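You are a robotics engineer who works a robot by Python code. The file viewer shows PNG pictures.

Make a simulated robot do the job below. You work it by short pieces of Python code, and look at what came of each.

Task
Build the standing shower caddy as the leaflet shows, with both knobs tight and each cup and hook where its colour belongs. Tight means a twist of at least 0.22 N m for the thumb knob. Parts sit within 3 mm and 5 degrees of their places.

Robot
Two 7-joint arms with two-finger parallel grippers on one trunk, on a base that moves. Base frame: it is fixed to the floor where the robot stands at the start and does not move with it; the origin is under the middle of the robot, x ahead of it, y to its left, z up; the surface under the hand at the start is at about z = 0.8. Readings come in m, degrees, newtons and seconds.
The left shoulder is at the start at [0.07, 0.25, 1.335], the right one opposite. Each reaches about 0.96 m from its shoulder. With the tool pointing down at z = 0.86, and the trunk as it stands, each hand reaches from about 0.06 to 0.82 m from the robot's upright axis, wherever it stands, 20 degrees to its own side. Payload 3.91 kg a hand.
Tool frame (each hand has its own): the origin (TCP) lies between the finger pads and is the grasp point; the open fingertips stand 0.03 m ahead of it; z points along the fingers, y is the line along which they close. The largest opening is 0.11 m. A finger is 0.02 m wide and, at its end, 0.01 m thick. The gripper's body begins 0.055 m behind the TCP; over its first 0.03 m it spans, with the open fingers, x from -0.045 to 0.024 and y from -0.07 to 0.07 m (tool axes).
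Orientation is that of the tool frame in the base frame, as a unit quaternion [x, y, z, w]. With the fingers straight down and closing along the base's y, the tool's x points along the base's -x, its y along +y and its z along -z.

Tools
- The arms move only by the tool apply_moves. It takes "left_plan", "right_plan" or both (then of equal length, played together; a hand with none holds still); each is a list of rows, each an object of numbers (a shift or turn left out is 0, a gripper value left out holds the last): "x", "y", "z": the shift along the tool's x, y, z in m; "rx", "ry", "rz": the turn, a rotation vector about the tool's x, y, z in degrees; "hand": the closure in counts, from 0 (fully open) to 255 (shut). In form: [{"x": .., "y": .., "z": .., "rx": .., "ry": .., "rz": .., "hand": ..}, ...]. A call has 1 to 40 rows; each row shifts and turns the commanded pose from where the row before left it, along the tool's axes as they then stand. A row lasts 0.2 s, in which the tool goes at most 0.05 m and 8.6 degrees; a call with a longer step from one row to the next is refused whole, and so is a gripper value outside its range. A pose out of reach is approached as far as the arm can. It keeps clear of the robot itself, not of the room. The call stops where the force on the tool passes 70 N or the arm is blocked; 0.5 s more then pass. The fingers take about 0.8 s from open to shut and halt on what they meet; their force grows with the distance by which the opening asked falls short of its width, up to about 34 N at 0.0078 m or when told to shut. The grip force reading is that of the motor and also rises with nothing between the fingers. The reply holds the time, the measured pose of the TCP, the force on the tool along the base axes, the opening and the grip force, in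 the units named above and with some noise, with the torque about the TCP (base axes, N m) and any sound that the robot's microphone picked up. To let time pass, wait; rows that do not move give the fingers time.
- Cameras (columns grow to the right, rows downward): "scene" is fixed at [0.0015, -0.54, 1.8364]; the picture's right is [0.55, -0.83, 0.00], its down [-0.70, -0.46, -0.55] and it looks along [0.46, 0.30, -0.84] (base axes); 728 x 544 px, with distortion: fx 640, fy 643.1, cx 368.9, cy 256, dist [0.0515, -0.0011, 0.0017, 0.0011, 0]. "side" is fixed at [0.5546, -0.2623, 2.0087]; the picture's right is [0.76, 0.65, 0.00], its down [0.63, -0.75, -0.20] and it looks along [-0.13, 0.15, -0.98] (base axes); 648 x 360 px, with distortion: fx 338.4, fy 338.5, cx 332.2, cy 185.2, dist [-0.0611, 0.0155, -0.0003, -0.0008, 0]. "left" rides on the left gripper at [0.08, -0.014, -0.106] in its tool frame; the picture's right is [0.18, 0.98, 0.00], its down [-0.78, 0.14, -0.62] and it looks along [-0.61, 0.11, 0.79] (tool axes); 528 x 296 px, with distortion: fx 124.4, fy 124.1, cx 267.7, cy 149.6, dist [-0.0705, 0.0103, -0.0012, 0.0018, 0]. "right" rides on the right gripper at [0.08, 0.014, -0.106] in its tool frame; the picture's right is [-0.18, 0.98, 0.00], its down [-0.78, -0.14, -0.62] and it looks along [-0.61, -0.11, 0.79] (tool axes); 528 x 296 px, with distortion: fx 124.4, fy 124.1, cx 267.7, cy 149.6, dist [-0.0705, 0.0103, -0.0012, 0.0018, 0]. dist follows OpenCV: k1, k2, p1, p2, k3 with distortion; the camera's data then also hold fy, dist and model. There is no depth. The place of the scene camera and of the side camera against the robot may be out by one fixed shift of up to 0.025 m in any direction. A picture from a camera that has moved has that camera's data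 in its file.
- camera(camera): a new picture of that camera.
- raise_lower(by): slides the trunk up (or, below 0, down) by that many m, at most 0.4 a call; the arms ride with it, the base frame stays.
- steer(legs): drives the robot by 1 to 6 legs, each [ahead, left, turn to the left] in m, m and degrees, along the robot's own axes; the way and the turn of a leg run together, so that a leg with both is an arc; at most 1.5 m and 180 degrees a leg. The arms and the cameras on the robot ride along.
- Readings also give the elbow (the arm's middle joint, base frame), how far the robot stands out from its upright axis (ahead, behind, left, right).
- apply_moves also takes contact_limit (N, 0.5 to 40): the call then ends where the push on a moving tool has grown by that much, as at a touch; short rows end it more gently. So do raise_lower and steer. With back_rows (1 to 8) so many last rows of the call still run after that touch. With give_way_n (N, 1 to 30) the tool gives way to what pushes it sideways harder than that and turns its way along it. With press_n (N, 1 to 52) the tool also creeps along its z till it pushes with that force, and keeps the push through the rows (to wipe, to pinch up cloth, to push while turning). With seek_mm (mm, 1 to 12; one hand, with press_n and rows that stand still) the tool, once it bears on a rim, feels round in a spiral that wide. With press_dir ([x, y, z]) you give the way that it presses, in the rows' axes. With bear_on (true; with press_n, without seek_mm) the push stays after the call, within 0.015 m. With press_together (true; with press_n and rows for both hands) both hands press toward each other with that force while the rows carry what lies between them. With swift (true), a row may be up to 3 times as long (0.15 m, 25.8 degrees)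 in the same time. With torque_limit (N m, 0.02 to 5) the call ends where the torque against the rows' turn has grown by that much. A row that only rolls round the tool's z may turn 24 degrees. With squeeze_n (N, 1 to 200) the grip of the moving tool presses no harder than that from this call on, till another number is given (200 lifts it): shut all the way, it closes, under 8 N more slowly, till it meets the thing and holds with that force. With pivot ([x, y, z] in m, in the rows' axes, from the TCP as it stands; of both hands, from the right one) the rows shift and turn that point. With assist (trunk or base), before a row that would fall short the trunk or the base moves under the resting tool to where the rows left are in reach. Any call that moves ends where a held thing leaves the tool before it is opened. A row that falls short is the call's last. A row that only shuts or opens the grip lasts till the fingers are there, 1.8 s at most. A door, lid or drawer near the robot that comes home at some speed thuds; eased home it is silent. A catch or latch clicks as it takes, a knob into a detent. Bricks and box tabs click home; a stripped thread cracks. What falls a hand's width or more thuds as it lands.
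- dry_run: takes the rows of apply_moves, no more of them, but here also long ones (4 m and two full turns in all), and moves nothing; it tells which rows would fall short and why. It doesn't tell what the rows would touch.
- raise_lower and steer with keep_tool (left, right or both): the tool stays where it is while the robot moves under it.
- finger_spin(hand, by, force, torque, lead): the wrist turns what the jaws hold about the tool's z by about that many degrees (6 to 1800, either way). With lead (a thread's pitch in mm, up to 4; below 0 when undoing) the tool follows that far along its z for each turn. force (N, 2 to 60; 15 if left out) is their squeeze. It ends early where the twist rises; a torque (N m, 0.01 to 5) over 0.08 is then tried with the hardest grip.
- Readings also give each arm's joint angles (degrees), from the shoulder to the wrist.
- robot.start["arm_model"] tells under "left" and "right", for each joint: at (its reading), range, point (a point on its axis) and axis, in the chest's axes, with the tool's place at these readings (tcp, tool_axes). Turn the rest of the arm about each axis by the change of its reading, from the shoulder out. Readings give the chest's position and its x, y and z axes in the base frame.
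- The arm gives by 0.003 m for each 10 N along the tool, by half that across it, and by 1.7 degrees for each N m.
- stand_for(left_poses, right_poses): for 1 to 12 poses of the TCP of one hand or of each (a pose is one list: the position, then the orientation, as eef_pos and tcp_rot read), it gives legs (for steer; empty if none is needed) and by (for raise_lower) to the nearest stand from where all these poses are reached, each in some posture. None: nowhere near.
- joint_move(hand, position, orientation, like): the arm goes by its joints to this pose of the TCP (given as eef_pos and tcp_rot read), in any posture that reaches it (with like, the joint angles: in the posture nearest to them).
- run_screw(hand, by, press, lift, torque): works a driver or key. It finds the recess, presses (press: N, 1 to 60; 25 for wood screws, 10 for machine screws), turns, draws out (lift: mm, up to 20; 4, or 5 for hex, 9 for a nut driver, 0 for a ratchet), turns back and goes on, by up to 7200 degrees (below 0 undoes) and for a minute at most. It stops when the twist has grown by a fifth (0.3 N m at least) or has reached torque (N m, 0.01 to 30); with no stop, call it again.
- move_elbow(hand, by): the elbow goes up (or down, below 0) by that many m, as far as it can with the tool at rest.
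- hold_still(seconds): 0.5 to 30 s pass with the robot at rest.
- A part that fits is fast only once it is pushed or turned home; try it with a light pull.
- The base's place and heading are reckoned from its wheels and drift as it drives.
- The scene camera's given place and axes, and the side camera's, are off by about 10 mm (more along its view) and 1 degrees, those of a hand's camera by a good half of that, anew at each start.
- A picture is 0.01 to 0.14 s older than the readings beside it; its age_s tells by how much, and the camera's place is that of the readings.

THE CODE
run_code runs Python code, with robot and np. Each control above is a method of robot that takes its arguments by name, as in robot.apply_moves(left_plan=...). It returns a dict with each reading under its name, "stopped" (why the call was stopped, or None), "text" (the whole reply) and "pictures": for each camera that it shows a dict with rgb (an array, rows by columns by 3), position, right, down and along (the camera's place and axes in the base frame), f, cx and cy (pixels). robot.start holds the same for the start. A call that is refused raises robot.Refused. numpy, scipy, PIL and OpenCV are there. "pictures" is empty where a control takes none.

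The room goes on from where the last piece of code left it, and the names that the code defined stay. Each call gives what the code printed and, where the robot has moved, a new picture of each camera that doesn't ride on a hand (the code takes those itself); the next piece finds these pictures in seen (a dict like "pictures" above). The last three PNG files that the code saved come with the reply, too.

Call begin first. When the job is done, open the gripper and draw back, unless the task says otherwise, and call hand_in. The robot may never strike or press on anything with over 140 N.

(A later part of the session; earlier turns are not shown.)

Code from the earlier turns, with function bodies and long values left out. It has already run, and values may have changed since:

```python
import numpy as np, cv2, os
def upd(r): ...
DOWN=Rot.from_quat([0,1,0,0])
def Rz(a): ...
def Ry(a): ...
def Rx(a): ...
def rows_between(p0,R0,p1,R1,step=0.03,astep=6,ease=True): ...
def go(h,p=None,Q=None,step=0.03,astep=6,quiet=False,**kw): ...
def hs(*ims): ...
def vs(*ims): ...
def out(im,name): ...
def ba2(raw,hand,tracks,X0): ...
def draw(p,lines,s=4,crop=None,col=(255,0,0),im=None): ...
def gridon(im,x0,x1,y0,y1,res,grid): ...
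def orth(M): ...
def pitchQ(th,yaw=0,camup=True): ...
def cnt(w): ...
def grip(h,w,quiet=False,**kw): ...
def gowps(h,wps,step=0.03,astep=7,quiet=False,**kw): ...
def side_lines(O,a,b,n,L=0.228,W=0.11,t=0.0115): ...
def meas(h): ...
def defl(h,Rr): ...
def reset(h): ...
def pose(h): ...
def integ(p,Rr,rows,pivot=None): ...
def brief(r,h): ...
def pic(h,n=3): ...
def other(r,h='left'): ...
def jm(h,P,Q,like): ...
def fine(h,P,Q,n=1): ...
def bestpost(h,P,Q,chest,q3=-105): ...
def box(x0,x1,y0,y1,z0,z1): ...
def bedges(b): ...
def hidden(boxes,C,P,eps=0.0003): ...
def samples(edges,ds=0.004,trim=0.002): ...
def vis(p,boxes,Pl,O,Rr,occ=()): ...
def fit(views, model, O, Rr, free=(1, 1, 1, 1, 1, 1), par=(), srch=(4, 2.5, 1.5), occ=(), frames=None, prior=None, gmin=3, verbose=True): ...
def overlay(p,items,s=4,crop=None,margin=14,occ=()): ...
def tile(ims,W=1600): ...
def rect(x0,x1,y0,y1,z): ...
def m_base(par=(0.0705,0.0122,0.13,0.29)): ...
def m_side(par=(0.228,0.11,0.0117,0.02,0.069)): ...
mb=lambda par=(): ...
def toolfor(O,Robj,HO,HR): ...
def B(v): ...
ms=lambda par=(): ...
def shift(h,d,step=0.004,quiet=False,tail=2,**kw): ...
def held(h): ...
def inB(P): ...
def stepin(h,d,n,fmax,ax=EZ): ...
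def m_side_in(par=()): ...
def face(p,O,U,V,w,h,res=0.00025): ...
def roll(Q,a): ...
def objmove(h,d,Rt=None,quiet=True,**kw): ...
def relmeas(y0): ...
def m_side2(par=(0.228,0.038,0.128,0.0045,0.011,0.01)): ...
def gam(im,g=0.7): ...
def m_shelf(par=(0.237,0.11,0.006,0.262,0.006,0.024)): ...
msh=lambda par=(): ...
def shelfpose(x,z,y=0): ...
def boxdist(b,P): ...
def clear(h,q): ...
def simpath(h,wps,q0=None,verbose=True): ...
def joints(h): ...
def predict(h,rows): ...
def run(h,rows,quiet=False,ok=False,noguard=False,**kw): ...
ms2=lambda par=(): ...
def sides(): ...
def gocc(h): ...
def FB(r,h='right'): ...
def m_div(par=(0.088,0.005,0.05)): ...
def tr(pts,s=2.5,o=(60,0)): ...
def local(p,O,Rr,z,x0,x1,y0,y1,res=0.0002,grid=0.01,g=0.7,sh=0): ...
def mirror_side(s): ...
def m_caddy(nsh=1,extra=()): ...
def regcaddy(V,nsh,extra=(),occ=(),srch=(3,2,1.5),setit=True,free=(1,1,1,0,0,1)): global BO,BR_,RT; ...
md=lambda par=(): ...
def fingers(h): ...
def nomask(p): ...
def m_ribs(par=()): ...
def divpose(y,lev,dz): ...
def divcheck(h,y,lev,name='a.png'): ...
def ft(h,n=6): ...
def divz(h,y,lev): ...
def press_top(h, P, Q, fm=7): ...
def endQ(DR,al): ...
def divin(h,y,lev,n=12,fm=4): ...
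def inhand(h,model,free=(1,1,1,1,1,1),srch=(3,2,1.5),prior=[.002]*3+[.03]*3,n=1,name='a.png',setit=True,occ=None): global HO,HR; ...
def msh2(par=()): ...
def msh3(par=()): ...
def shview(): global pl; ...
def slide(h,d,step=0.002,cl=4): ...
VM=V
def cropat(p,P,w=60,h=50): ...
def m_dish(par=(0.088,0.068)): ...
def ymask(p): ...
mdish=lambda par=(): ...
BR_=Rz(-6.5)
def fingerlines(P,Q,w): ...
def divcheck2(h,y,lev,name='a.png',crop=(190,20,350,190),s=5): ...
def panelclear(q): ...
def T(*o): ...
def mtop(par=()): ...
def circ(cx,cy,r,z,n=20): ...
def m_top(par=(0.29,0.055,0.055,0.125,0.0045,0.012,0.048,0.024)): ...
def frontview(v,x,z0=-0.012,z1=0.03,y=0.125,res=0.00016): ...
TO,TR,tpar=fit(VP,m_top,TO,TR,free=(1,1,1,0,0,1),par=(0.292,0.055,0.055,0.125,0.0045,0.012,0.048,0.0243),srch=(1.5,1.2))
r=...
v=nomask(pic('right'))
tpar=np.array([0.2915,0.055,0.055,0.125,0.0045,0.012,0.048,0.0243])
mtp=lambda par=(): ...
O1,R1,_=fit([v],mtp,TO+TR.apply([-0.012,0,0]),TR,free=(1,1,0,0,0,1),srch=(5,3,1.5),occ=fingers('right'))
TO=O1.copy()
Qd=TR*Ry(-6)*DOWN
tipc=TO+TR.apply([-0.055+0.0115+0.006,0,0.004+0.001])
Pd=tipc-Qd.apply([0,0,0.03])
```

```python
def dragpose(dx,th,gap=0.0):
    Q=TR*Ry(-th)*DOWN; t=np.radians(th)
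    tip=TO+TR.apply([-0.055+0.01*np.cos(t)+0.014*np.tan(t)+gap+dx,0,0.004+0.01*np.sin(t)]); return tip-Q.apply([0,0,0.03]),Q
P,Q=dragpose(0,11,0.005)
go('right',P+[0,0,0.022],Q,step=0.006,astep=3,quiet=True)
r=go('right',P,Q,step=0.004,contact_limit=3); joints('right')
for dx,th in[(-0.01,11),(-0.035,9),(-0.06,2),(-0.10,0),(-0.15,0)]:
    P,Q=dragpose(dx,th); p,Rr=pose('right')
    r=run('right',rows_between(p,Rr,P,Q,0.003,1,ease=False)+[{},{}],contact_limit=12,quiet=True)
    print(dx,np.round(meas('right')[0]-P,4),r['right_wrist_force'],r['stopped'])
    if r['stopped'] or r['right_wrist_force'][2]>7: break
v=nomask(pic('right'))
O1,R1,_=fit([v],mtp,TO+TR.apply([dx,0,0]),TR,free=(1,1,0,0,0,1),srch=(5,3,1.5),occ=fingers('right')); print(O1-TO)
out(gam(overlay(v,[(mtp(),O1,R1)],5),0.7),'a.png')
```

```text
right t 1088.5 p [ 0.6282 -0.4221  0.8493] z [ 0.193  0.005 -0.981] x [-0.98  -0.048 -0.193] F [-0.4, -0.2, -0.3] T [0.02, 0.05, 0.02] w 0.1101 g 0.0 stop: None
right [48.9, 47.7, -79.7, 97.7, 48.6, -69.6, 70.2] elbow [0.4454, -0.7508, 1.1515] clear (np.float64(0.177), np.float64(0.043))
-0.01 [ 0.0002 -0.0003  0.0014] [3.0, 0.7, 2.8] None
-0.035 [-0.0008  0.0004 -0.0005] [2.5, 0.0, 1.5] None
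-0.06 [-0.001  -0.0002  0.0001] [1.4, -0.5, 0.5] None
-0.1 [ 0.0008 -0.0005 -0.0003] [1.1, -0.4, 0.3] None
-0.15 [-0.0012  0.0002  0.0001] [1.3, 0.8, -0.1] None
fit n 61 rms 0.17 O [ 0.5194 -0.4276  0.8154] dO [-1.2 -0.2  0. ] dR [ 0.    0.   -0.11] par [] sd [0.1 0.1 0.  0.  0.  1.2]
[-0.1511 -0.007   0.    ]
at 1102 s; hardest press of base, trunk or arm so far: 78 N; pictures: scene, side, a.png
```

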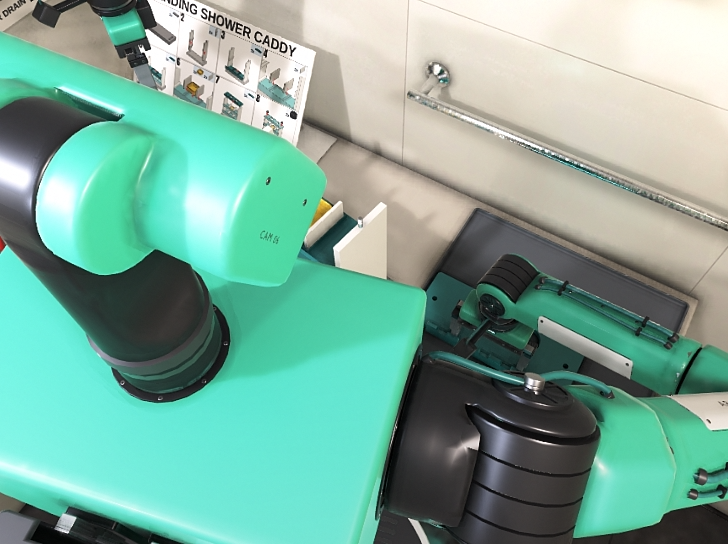

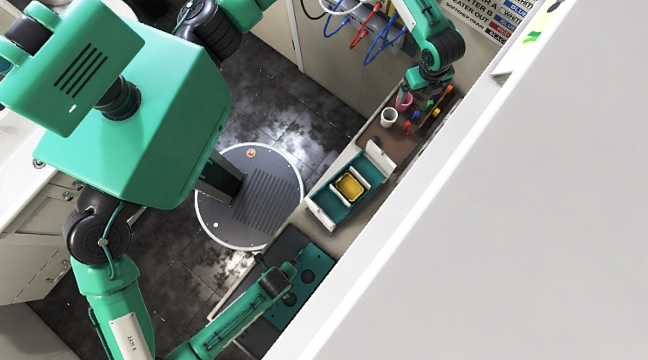

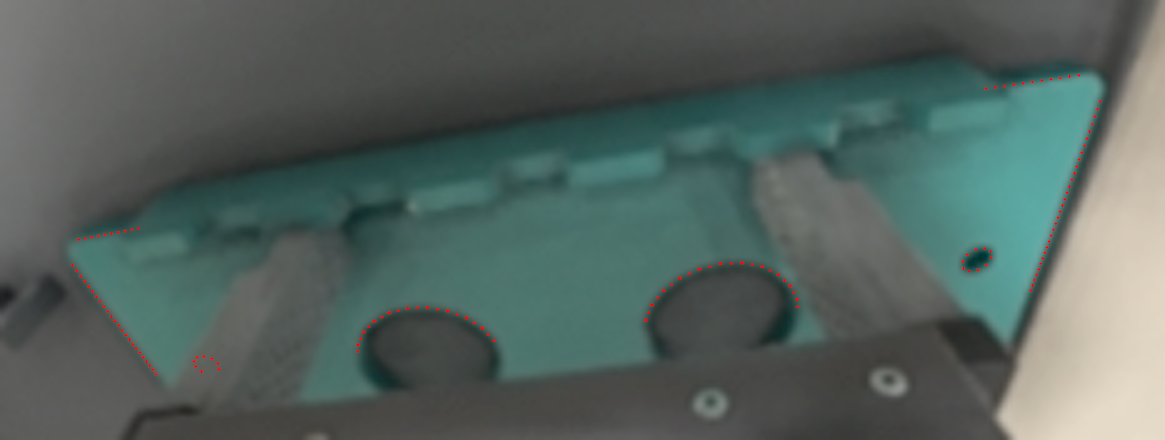

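```python
TO,TR=O1.copy(),R1
shift('right',TR.apply([0.005,0,0]),quiet=True); shift('right',[0,0,0.05],step=0.008,quiet=True)
other(robot.move_elbow(hand='right',by=0.12),'right')
grip('right',0.07,quiet=True,squeeze_n=200)
Qg=TR*DOWN; V=[]
go('right',TO+TR.apply([0.06,0,0.075]),Qg,step=0.015,quiet=True); V.append(nomask(pic('right')))
go('right',TO+TR.apply([0.03,0.0,0.075]),Rz(80)*Qg,step=0.015,quiet=True); V.append(nomask(pic('right')))
go('right',TO+TR.apply([0.012,0,0.05]),Qg,step=0.015,quiet=True); V.append(nomask(pic('right')))
joints('right')
TO,TR,tp2=fit(V,m_top,TO,TR,free=(1,1,1,0,0,1),par=tpar,srch=(2,1.5),occ=fingers('right'))
print(TR.as_euler('xyz',degrees=True))
out(tile([gam(overlay(v,[(m_top(tp2),TO,TR)],4),0.7) for v in V]),'a.png')
out(local(V[0],TO,TR,0,-0.075,0.06,-0.155,0.155,res=0.0002,grid=0.01,g=0.8,sh=5),'b.png')
```

```text
right t 1106.7 p [ 0.4792 -0.4283  0.8984] z [-0.006  0.004 -1.   ] x [-0.999 -0.046  0.006] F [-0.3, 0.2, 0.0] T [0.0, 0.02, -0.04] w 0.1101 g 0.1 stop: None
[0.0159, -0.3258, 17.2] [0.017, -0.3253, 1.3352] [0.63, 0.29, 0.677, 0.625]
left [112.1, 62.1, -116.1, 101.6, 98.5, -81.8, -10.7] elbow [0.0823, 0.3192, 1.4049] clear (np.float64(0.21), None)
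right [82.0, 49.7, -123.9, 120.4, 62.3, -59.2, 94.9] elbow [0.5008, -0.746, 1.286] clear (np.float64(0.167), np.float64(0.151))
right [72.6, 49.4, -113.6, 109.1, 63.9, -60.3, 84.4] elbow [0.4898, -0.7441, 1.2495] clear (np.float64(0.165), np.float64(0.098))
fit n 366 rms 0.2 O [ 0.5185 -0.4264  0.8171] dO [-0.9  1.1  1.7] dR [0.  0.  0.1] par [0.2889 0.0547 0.0547 0.1244 0.0042 0.0119 0.0478 0.0243] sd [0.1 0.  0.2 0.  0.  0.4 0.3 0.2 0.1 0.2 0.1 0.1 0.1 0.1]
[0.     0.     2.5744]
at 1117 s; hardest press of base, trunk or arm so far: 78 N; pictures: scene, side, a.png, b.png
```

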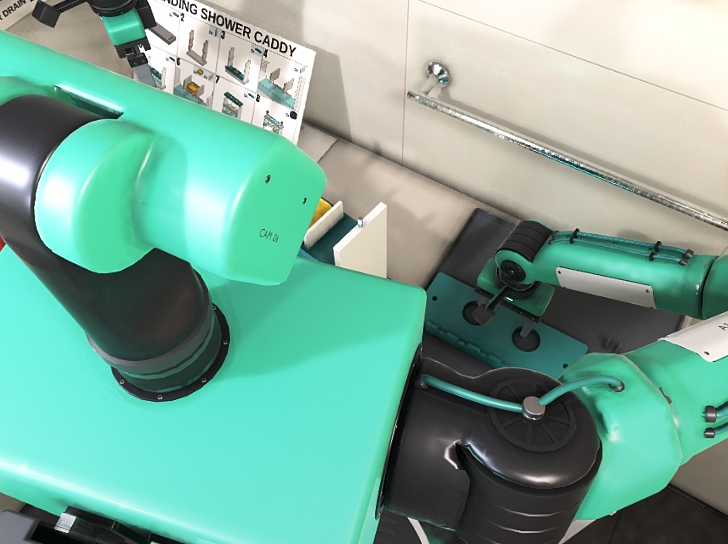

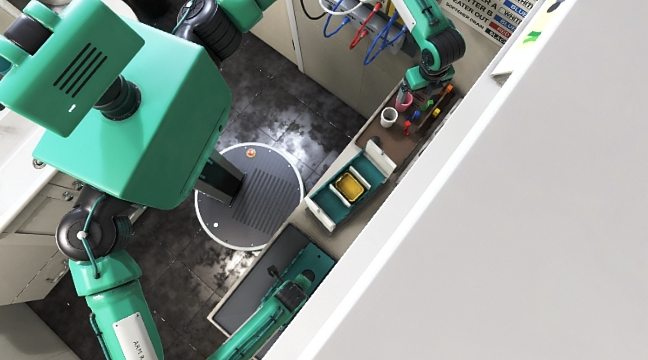

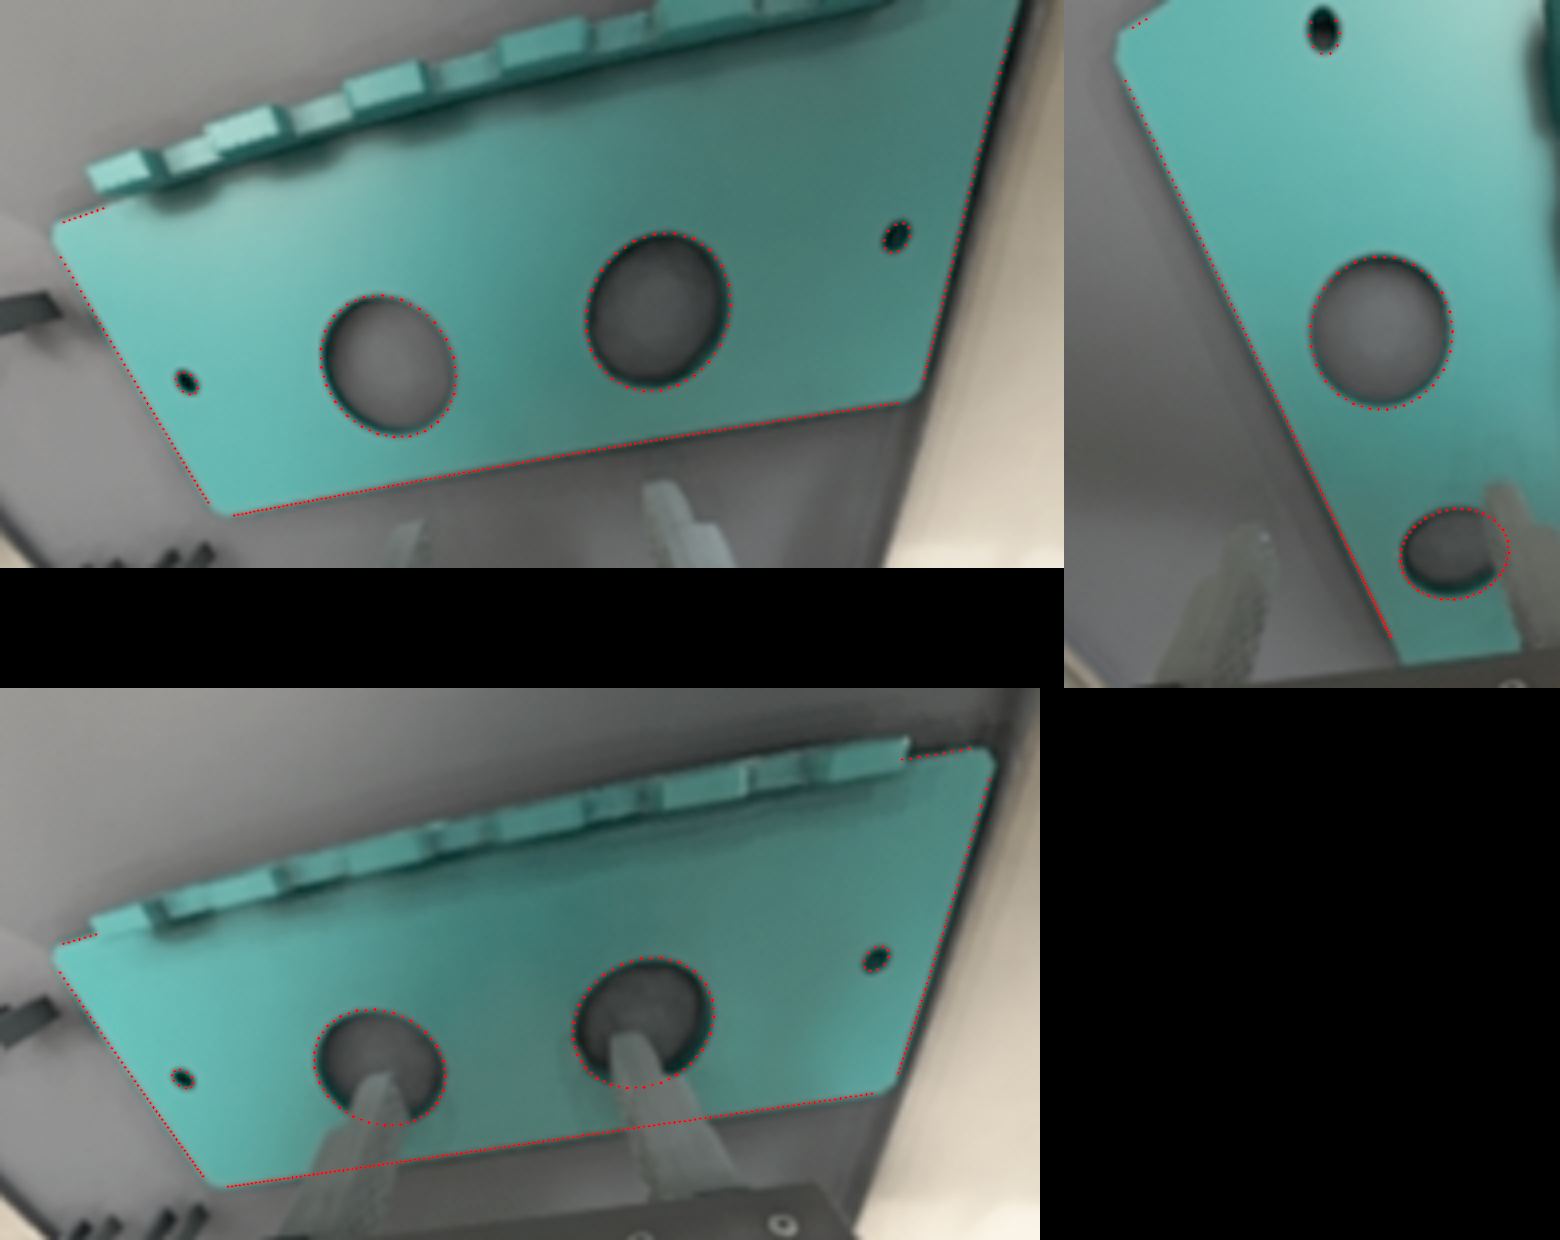

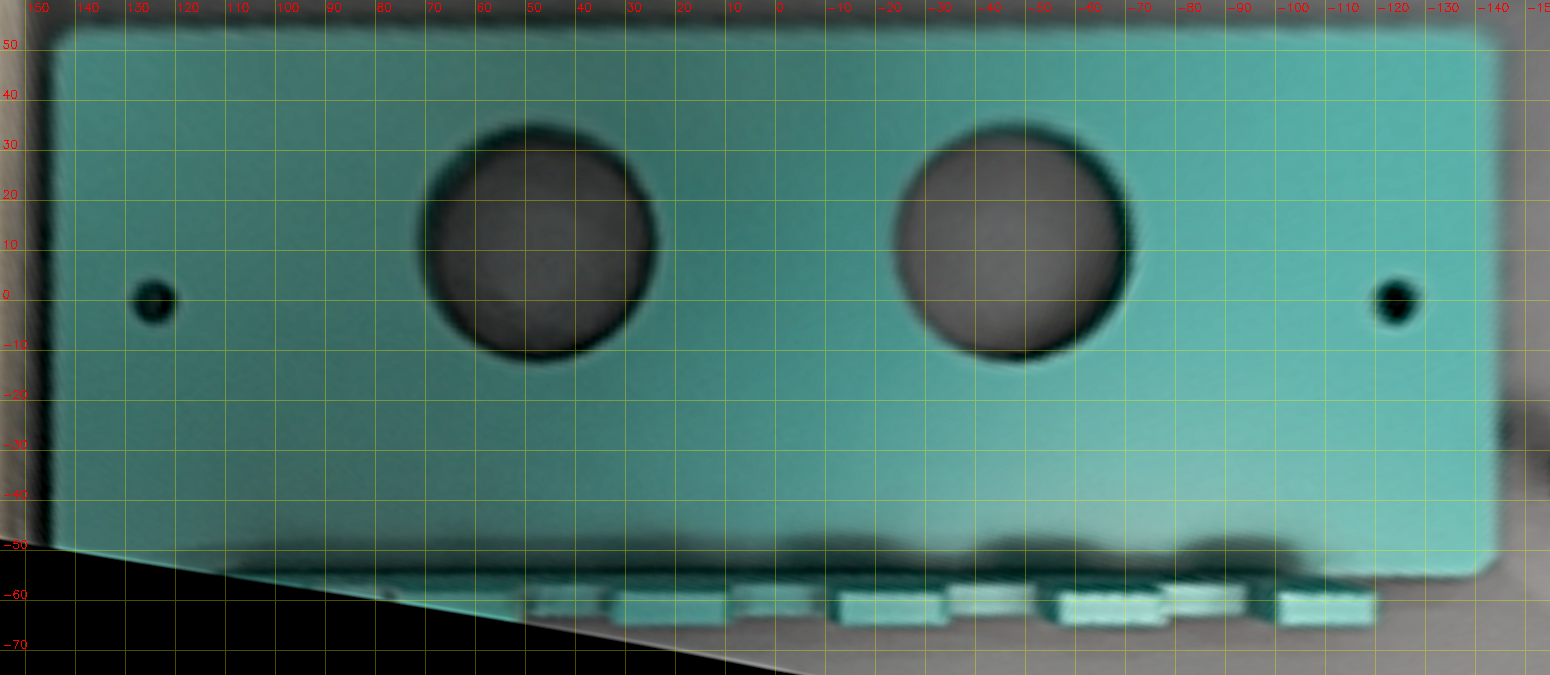

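```python
tpar=np.array([0.29,0.055,0.055,0.125,0.0043,0.012,0.048,0.0243])
TO,TR,_=fit(V,mtp,TO,TR,free=(1,1,1,0,0,1),srch=(1.5,),occ=fingers('right'))
O1,R1,_=fit(V[2:],mtp,TO,TR,free=(1,1,0,0,0,1),srch=(1.5,),occ=fingers('right'))
TO=0.5*(TO+O1); Qg=TR*DOWN
Pg=TO+TR.apply([0.012,0,0]); Pg[2]=0.842
go('right',Pg,Qg,step=0.004,contact_limit=3); print(fine('right',Pg,Qg))
r=shift('right',[0,0,-0.009],step=0.001,contact_limit=3); zf=meas('right')[0][2]-0.03; print('floor',zf)
```

```text
fit n 357 rms 0.21 O [ 0.5186 -0.4265  0.8165] dO [ 0.1 -0.  -0.7] dR [ 0.    0.   -0.02] par [] sd [0.  0.  0.1 0.  0.  0.5]
fit n 152 rms 0.12 O [ 0.519  -0.4264  0.8165] dO [0.4 0.1 0. ] dR [ 0.    0.   -0.01] par [] sd [0.1 0.1 0.  0.  0.  0.6]
right t 1118.7 p [ 0.53   -0.4253  0.8413] z [ 0.002  0.    -1.   ] x [-0.999 -0.04  -0.002] F [0.2, -0.3, 0.6] T [0.0, -0.04, -0.01] w 0.07 g 0.1 stop: None
(array([ 0.4, -0.5,  0.1]), array([ 0.3 ,  0.18, -0.05]))
right t 1121.5 p [ 0.5299 -0.4272  0.8363] z [-0.002  0.004 -1.   ] x [-0.999 -0.044  0.002] F [0.6, 0.0, 0.4] T [0.03, -0.03, -0.03] w 0.07 g 0.0 stop: stopped in row 8 (right hand): the force on the tool changed by as much as was asked; the commanded pose now lies on the row's line, as far along as the tool got
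floor 0.8067802001391211
at 1122 s; hardest press of base, trunk or arm so far: 78 N; pictures: scene, side
```

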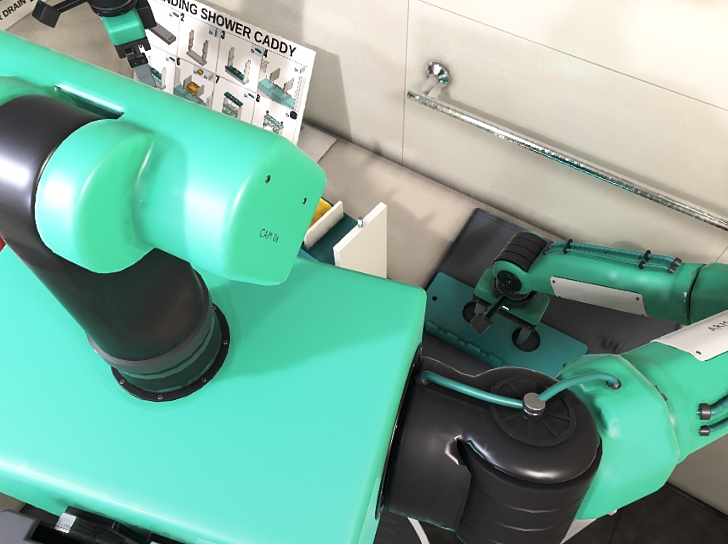

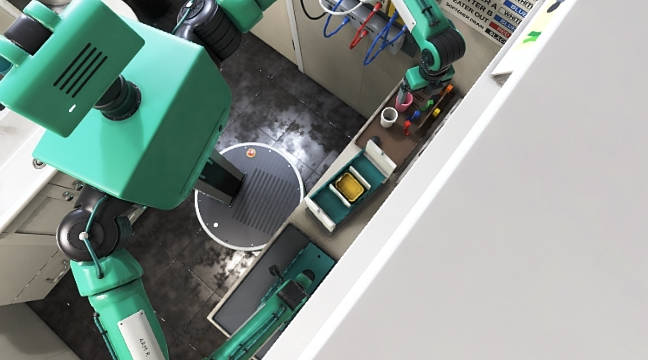

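```python
shift('right',[0,0,0.0006],quiet=True)
grip('right',0.056,quiet=True); r=grip('right',0.0,squeeze_n=200)
v0=nomask(pic('right'))
O1,R1,_=fit([v0],mtp,TO,TR,free=(1,1,0,0,0,1),srch=(1.5,),occ=fingers('right'))
p,Rr=v0['tp'],v0['tR']; HO=Rr.inv().apply(O1-p); HR=Rr.inv()*R1; print(HO)
shift('right',[0,0,0.014],step=0.002)
v1=inhand('right',mtp,srch=(2,1.5),prior=[.001,.001,.0005,.03,.03,.01],setit=False)
upd(robot.hold_still(seconds=4))
v2=inhand('right',mtp,srch=(2,1.5),prior=[.001,.001,.0005,.03,.03,.01],setit=False)
print(ft('right',3))
```

```text
right t 1124.0 p [ 0.5308 -0.4265  0.8376] z [-0.002  0.004 -1.   ] x [-0.999 -0.044  0.002] F [-0.7, -0.3, 2.8] T [0.21, -0.24, 0.03] w 0.0461 g 34.0 stop: None
fit n 119 rms 0.25 O [ 0.518  -0.4273  0.8165] dO [-0.8 -0.9  0. ] dR [ 0.    0.   -0.03] par [] sd [0.1 0.1 0.  0.  0.  0.7]
[ 0.0125 -0.0004  0.0209]
right t 1125.9 p [ 0.5301 -0.4273  0.8505] z [-0.002  0.004 -1.   ] x [-0.999 -0.044  0.002] F [0.1, -0.9, -3.0] T [0.0, -0.07, 0.01] w 0.0461 g 34.3 stop: None
fit n 123 rms 0.14 O [ 0.5182 -0.4277  0.8296] dO [ 0.2 -0.  -0.7] dR [ 0.04 -0.1  -0.02] par [] sd [0.1 0.1 0.1 1.1 2.1 0.9]
HO [ 0.0125 -0.0004  0.0209] obj euler [-0.1  -0.11  2.56]
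fit n 123 rms 0.13 O [ 0.5182 -0.4277  0.8296] dO [ 0.2 -0.  -0.7] dR [ 0.05 -0.12 -0.03] par [] sd [0.1 0.1 0.1 1.1 2.1 0.9]
HO [ 0.0125 -0.0004  0.0209] obj euler [-0.09 -0.14  2.55]
(array([-0.3 , -0.  , -2.07]), array([ 0.007, -0.06 , -0.027]))
at 1131 s; hardest press of base, trunk or arm so far: 78 N; pictures: scene, side, a.png
```

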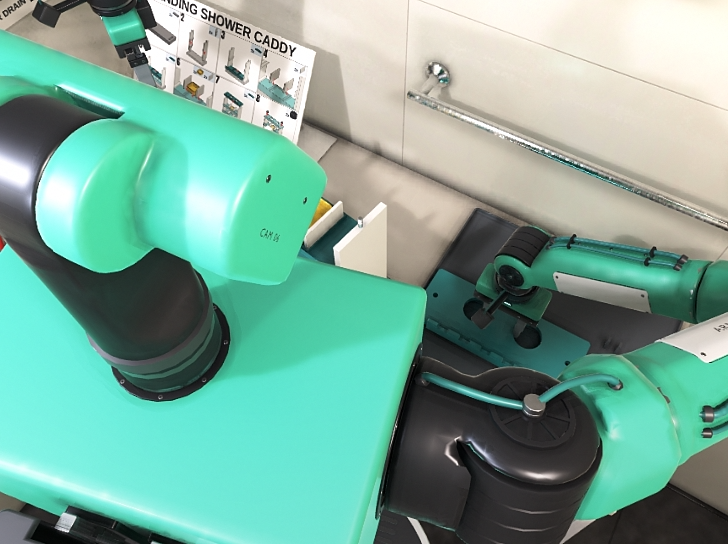

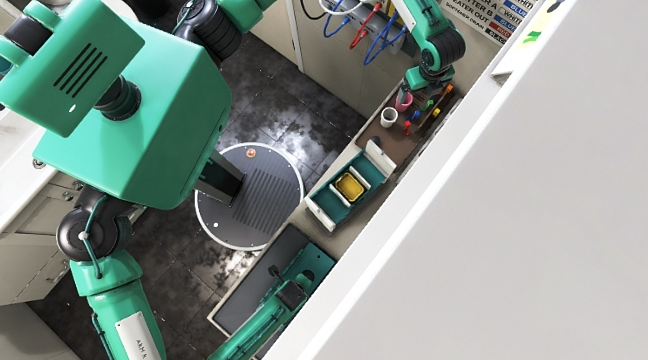

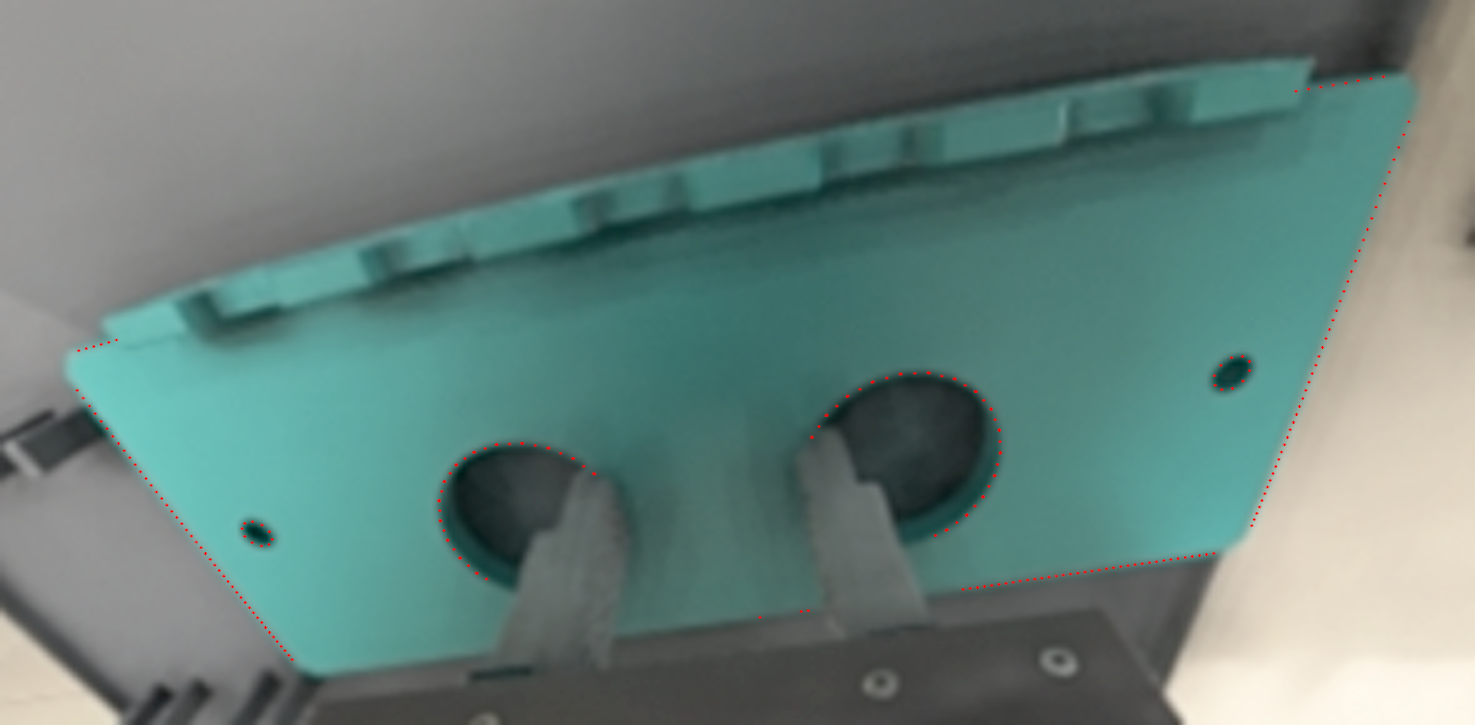

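```python
v2=inhand('right',mtp,srch=(2,1.5),prior=[.001,.001,.0005,.03,.03,.01],setit=True)
def toppose(z,dx=0,dy=0): return toolfor(B([dx,dy,z]),BR_,HO,HR)
P,Q=toppose(0.275); p0,Q0=pose('right')
W=[(p0+[0,0,0.06],Q0),([0.49,-0.42,1.14],Q0),([P[0],P[1],1.14],Q)]
simpath('right',W+[(P,Q)])
gowps('right',W,step=0.015,astep=3,quiet=True)
go('right',P,Q,step=0.005,contact_limit=4); print(fine('right',P,Q)); joints('right')
v=inhand('right',mtp,srch=(2,1.5),prior=[.001,.001,.0005,.03,.03,.01],setit=False)
out(gam(draw(v,[],3),0.8),'b.png')
```

```text
fit n 123 rms 0.14 O [ 0.5182 -0.4277  0.8296] dO [ 0.2 -0.  -0.7] dR [ 0.05 -0.14 -0.03] par [] sd [0.1 0.1 0.1 1.1 2.2 0.9]
HO [ 0.0123 -0.0004  0.0216] obj euler [-0.09 -0.17  2.55]
[  76.   52. -111.  113.   68.  -65.   83.] elbow [ 0.49 -0.76  1.27] wrist [ 0.53 -0.43  1.1 ] m 31 e 0.0 clear 0.165 0.096
[  97.   58. -100.  131.   91.  -85.   88.] elbow [ 0.47 -0.79  1.36] wrist [ 0.49 -0.42  1.33] m 13 e 0.0 clear 0.166 0.104
[ 94.   5. -96.  93.  94. -84. 112.] elbow [ 0.54 -0.44  1.37] wrist [ 0.46 -0.08  1.33] m 15 e 0.0 clear 0.127 0.211
[ 93.   5. -97.  93.  93. -83. 112.] elbow [ 0.54 -0.44  1.36] wrist [ 0.46 -0.08  1.31] m 28 e 0.0 clear 0.146 0.218
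right t 1144.4 p [ 0.4624 -0.077   1.1206] z [-0.002  0.008 -1.   ] x [-0.994  0.112  0.002] F [0.2, 0.3, -2.6] T [-0.02, -0.07, 0.01] w 0.0461 g 34.2 stop: None
(array([-0. ,  0.4,  0.1]), array([-0.19,  0.13,  0.11]))
right [93.3, 5.3, -96.2, 94.1, 93.1, -83.5, 112.5] elbow [0.5439, -0.4404, 1.3509] clear (np.float64(0.146), np.float64(0.223))
fit n 123 rms 0.18 O [ 0.4498 -0.0757  1.0994] dO [-0.3  0.2  0.1] dR [-0.07  0.09 -0.07] par [] sd [0.1 0.1 0.1 1.1 2.2 0.9]
HO [ 0.0123 -0.0004  0.0216] obj euler [-0.28  0.18 -6.46]
at 1145 s; hardest press of base, trunk or arm so far: 78 N; pictures: scene, side, a.png, b.png
```

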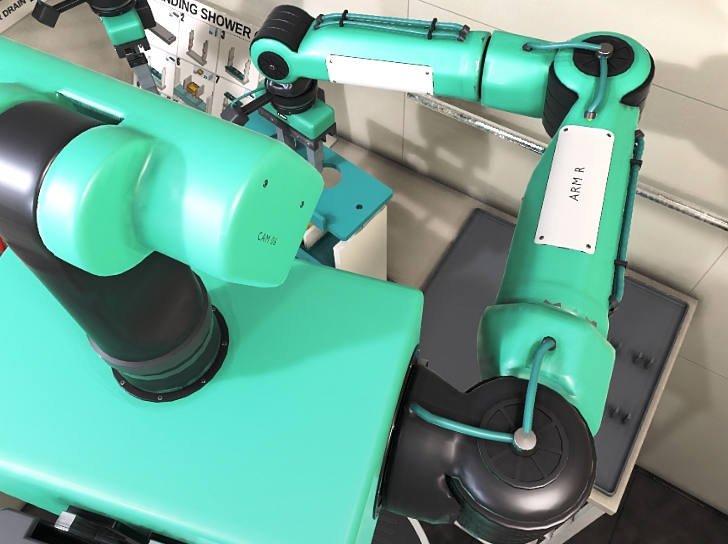

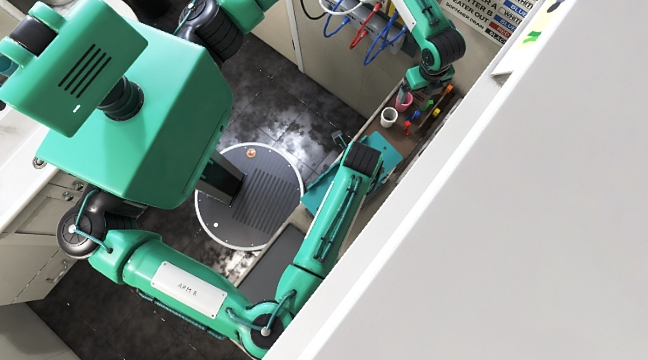

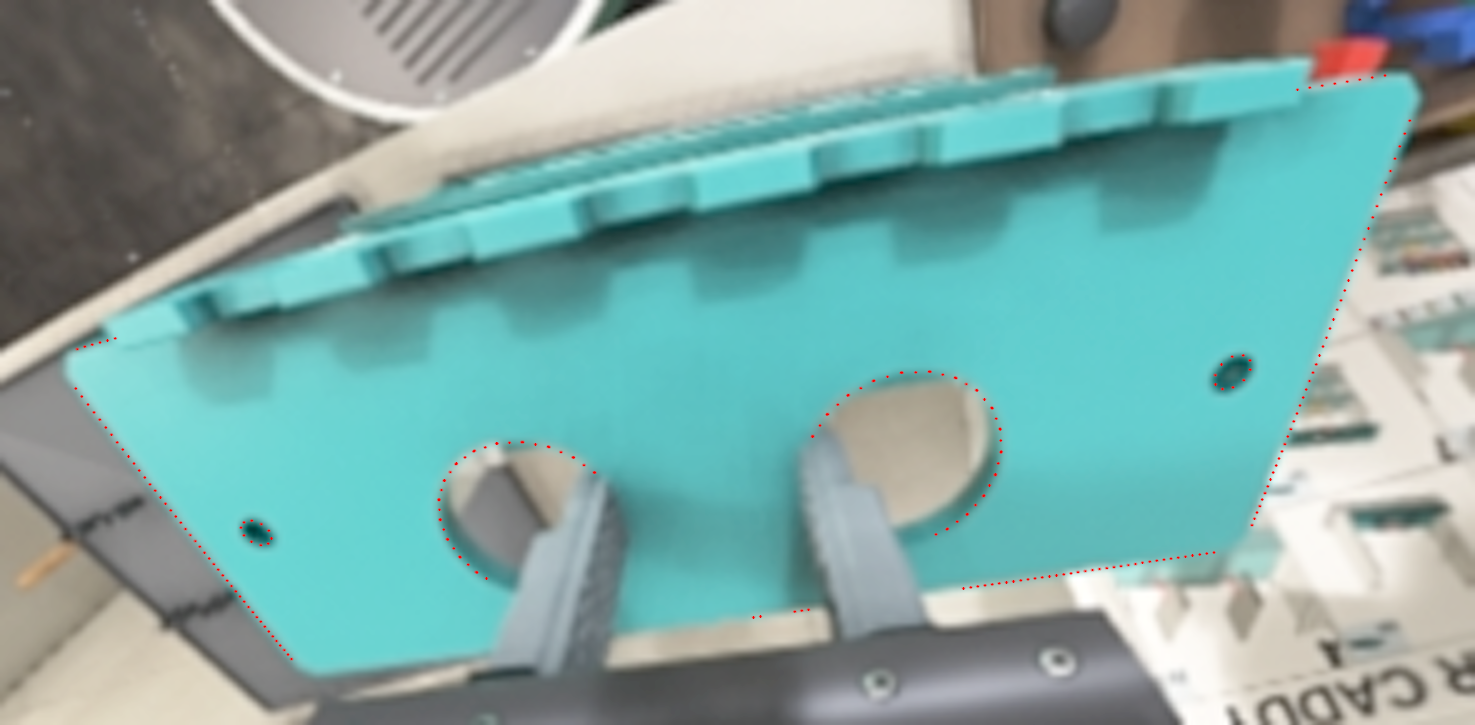

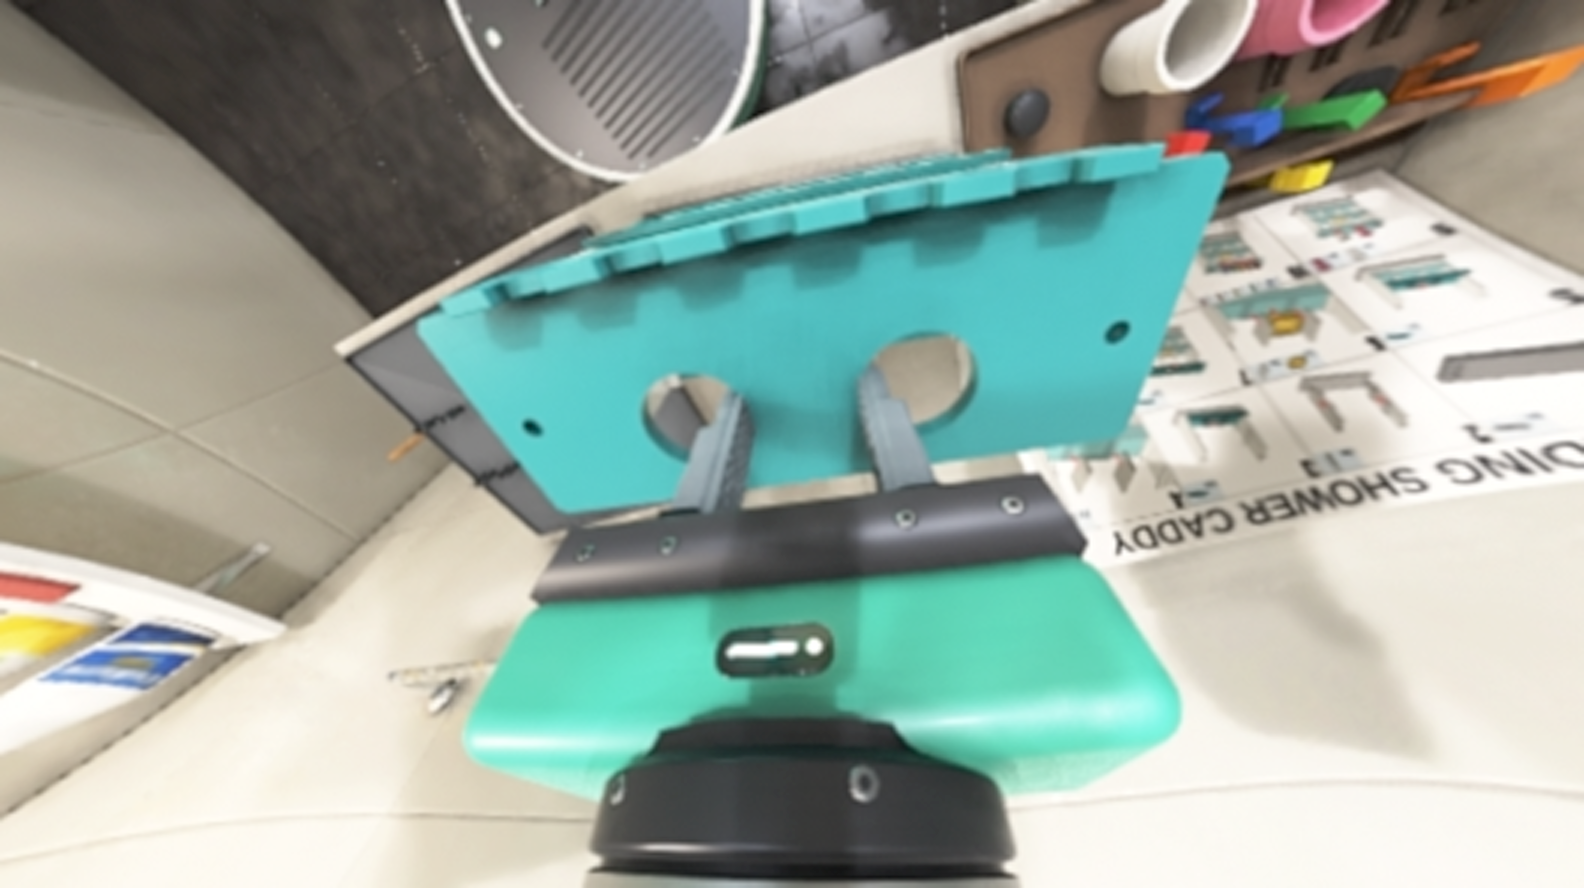

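```python
P1,_=toppose(0.275,0.075)
go('right',P1,Q,step=0.01,quiet=True); v=pic('right'); O_,R_=v['tp']+v['tR'].apply(HO),v['tR']*HR
O1,R1,_=fit([nomask(v)],mtp,O_,R_,srch=(2,1.5),prior=[.001,.001,.0005,.03,.03,.01],occ=fingers('right'))
print('plate',np.round(inB(O1)*1000,1),np.round((BR_.inv()*R1).as_euler('xyz',degrees=True),2))
pocc=[([box(-.061,.055,-.145,.145,-.01,0),box(-.061,-.055,-.11,.11,0,.018)],O1,R1)]
b1,r1=regcaddy([nomask(v)],2,occ=pocc,setit=False,free=(1,1,0,0,0,1),srch=(2,1.5))
ims=[]
for vv in(v,VM[3],VM[1]):
    ims.append(vs(*[local(vv,B([0,s*0.1245,0]),BR_,0.25,-0.015,0.015,-0.025,0.025,res=0.0001,grid=0.005,g=1.3,sh=8) for s in(1,-1)]))
out(hs(*ims),'a.png'); out(gam(draw(v,[],4,(70,0,450,170)),0.9),'b.png')
```

```text
fit n 123 rms 0.17 O [ 0.5244 -0.0839  1.0993] dO [-0.1  0.3 -0.1] dR [-0.15  0.16 -0.13] par [] sd [0.1 0.1 0.1 1.2 2.  1. ]
plate [ 74.6   0.7 275. ] [-0.22 -0.02 -0.41]
fit n 138 rms 0.28 O [ 0.4496 -0.0765  0.8243] dO [-0.6 -0.3  0. ] dR [0. 0. 0.] par [] sd [0.1 0.1 0.  0.  0.  0.9]
caddy [ 0.4496 -0.0765  0.8243] -6.5
at 1148 s; hardest press of base, trunk or arm so far: 78 N; pictures: scene, side, a.png, b.png
```

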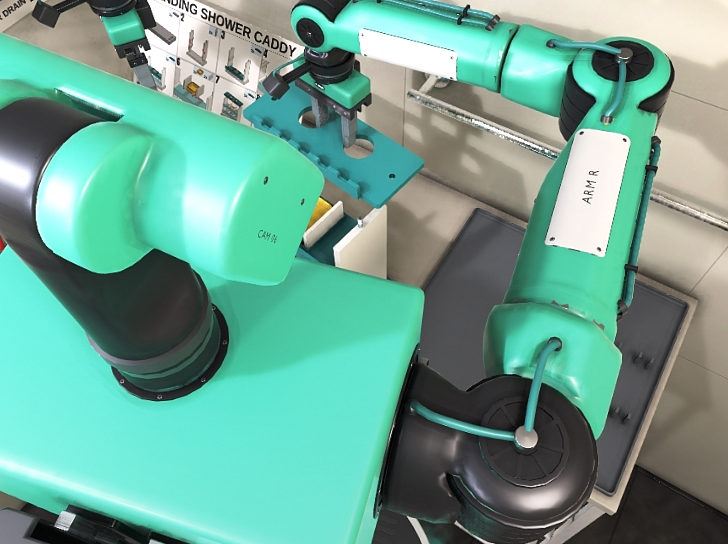

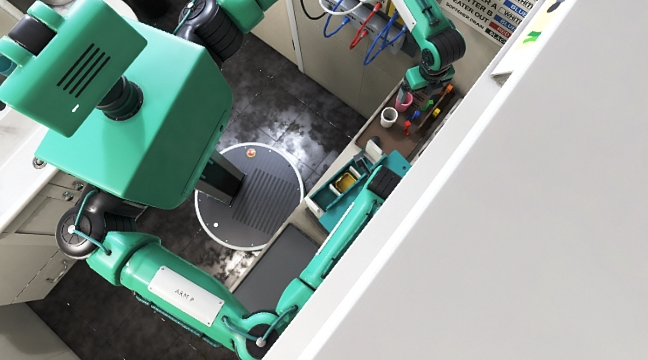

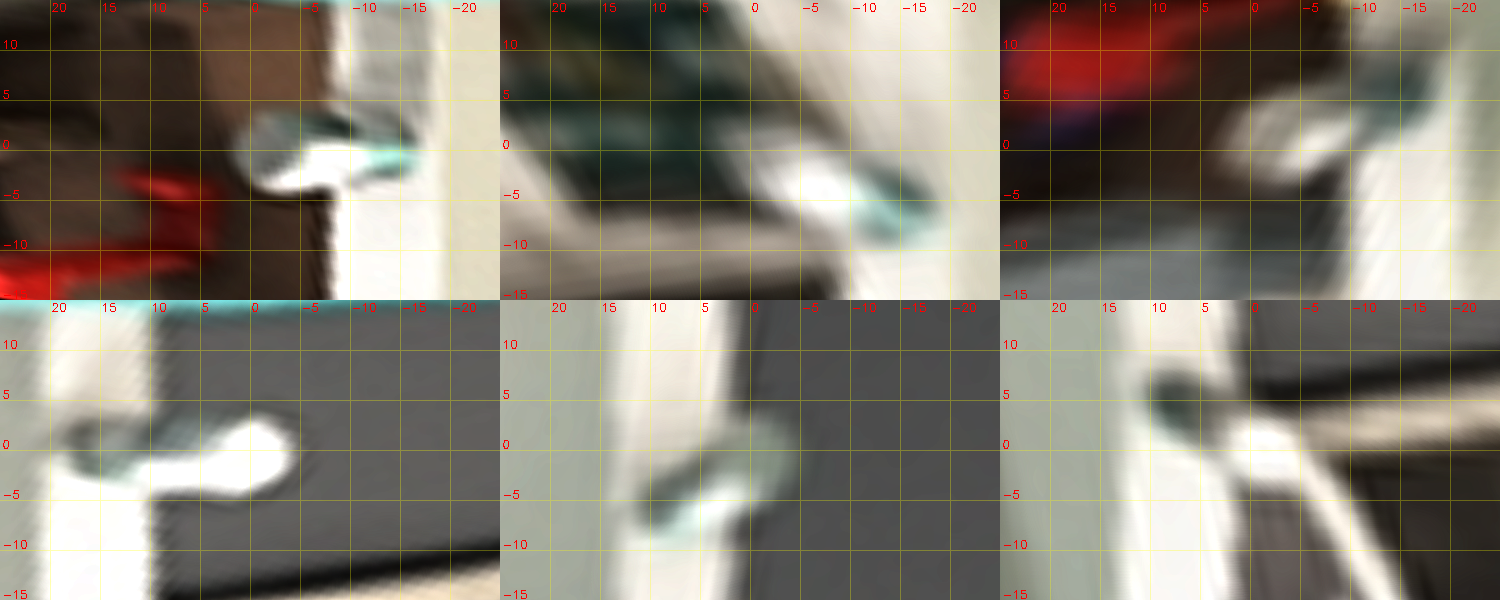

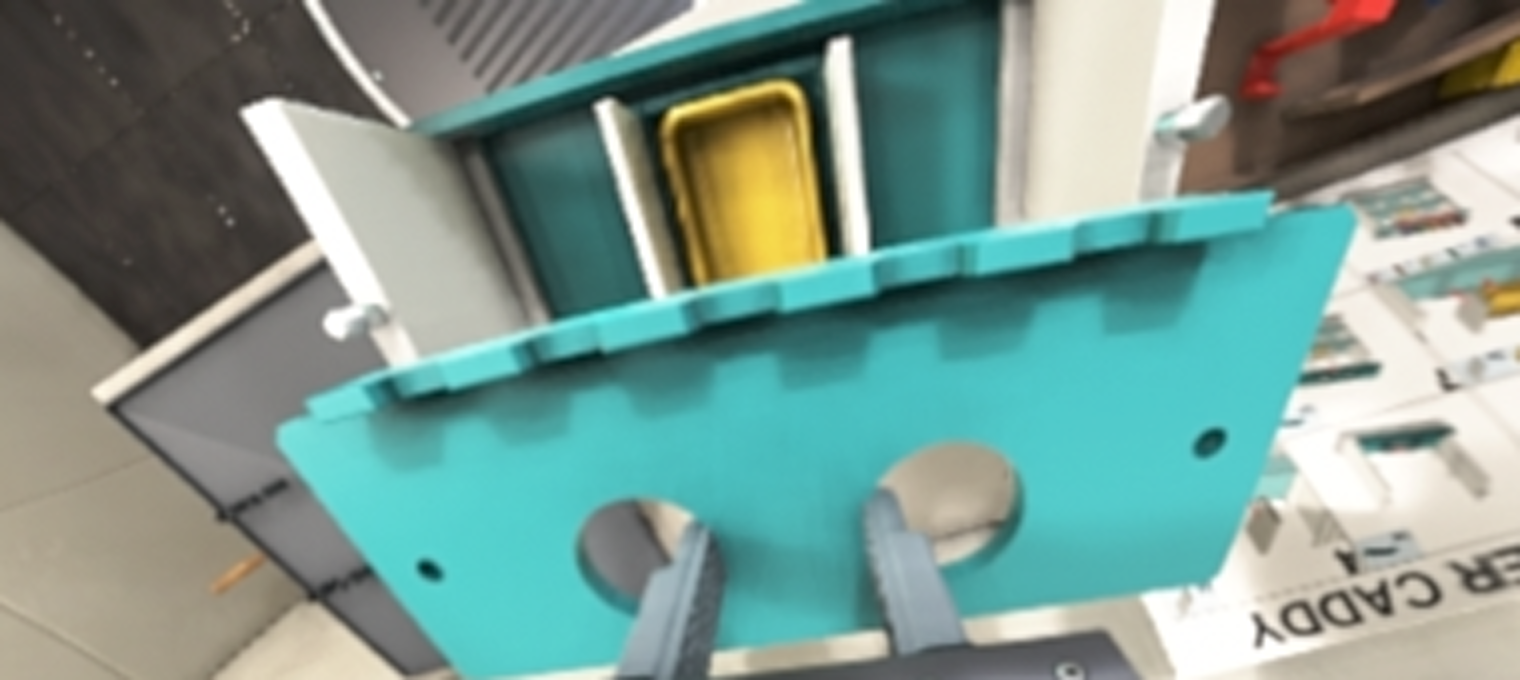

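```python
HO=HO+np.array([0.0001,0.0003,0]); 
def platestate(h='right'):
    pm,Rm=meas(h); O=pm+Rm.apply(HO); R_=Rm*HR
    return np.round(inB(O)*1000,1),np.round((BR_.inv()*R_).as_euler('xyz',degrees=True),2)
P,Q=toppose(0.275,-0.0004,-0.0011); go('right',P,Q,step=0.01,quiet=True)
P,Q=toppose(0.265,-0.0004,-0.0011); go('right',P,Q,step=0.003,quiet=True,contact_limit=3)
for i in range(3): print(fine('right',P,Q),platestate())
F0,T0=ft('right',4); print(F0,T0)
def down1(dz=-0.001,n=1,h='right'):
    r=shift(h,[0,0,dz],quiet=True,tail=4); F=BR_.inv().apply(r[h+'_wrist_force'])-F0; T=BR_.inv().apply(r[h+'_ft_torque'])-T0
    print(*platestate(h),'F',np.round(F,1),'T',np.round(T,2)); return F,T
for i in range(12):
    F,T=down1()
    if F[2]>2.0: break
```

```text
(array([-0.3, -0.1,  0.3]), array([0.04, 0.21, 0.07])) (array([ -1.4,  -1.7, 265.8]), array([0.01, 0.21, 0.07]))
(array([-0.2,  0. ,  0.1]), array([ 0.22, -0.3 , -0.34])) (array([ -0.9,  -0.9, 265.2]), array([ 0.26, -0.28, -0.34]))
(array([-0.1, -0.1,  0.2]), array([-0.17,  0.05,  0.18])) (array([ -0.6,  -1.5, 265.7]), array([-0.17,  0.04,  0.18]))
[ 0.48  0.41 -2.32] [-0.005 -0.066  0.022]
[ -2.4  -1.1 264.5] [-0.15  0.02  0.1 ] F [-1.4 -0.4  0.1] T [-0.02  0.02 -0.03]
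[ -0.8  -1.7 263.4] [-0.17  0.06  0.22] F [ 0.1 -0.  -0.6] T [-0.02  0.02 -0.01]
[ -0.8  -0.9 262.2] [-0.17  0.13  0.26] F [ 0.1 -0.8  0. ] T [ 0.01  0.02 -0.  ]
[ -0.4  -1.1 261. ] [-0.15  0.03  0.07] F [-0.2 -0.7  0.6] T [-0.03 -0.01 -0.01]
[ -0.4  -1.1 259.6] [-0.16 -0.02  0.23] F [ 0.4 -0.5 -1. ] T [ 0.01  0.02 -0.01]
[  0.3  -1.2 257.6] [-0.16  0.1   0.17] F [ 0.6 -0.9  0.2] T [-0.02  0.   -0.01]
[ -1.6  -1.  257.2] [-0.17  0.    0.13] F [-0.5 -0.4 -0.1] T [-0.04  0.   -0.04]
[  0.1   0.2 256.2] [-0.12  0.03  0.24] F [-0.9 -0.2 -0.1] T [ 0.01  0.01 -0.  ]
[ -0.5  -0.6 255.4] [-0.16 -0.1   0.11] F [-0.9 -0.9  0.1] T [ 0.02 -0.01 -0.03]
[ -0.1   0.  254. ] [-0.07 -0.01  0.19] F [-1.2 -0.7 -0.8] T [ 0.04  0.05 -0.03]
[ -0.6  -0.8 253.9] [-0.2   0.04  0.27] F [-0.6  0.1  0.3] T [-0.04  0.03 -0.01]
[ -1.1  -1.5 252.7] [-0.16 -0.01  0.25] F [-0.7 -1.  -0.6] T [ 0.06  0.03 -0.04]
at 1168 s; hardest press of base, trunk or arm so far: 78 N; pictures: scene, side
```

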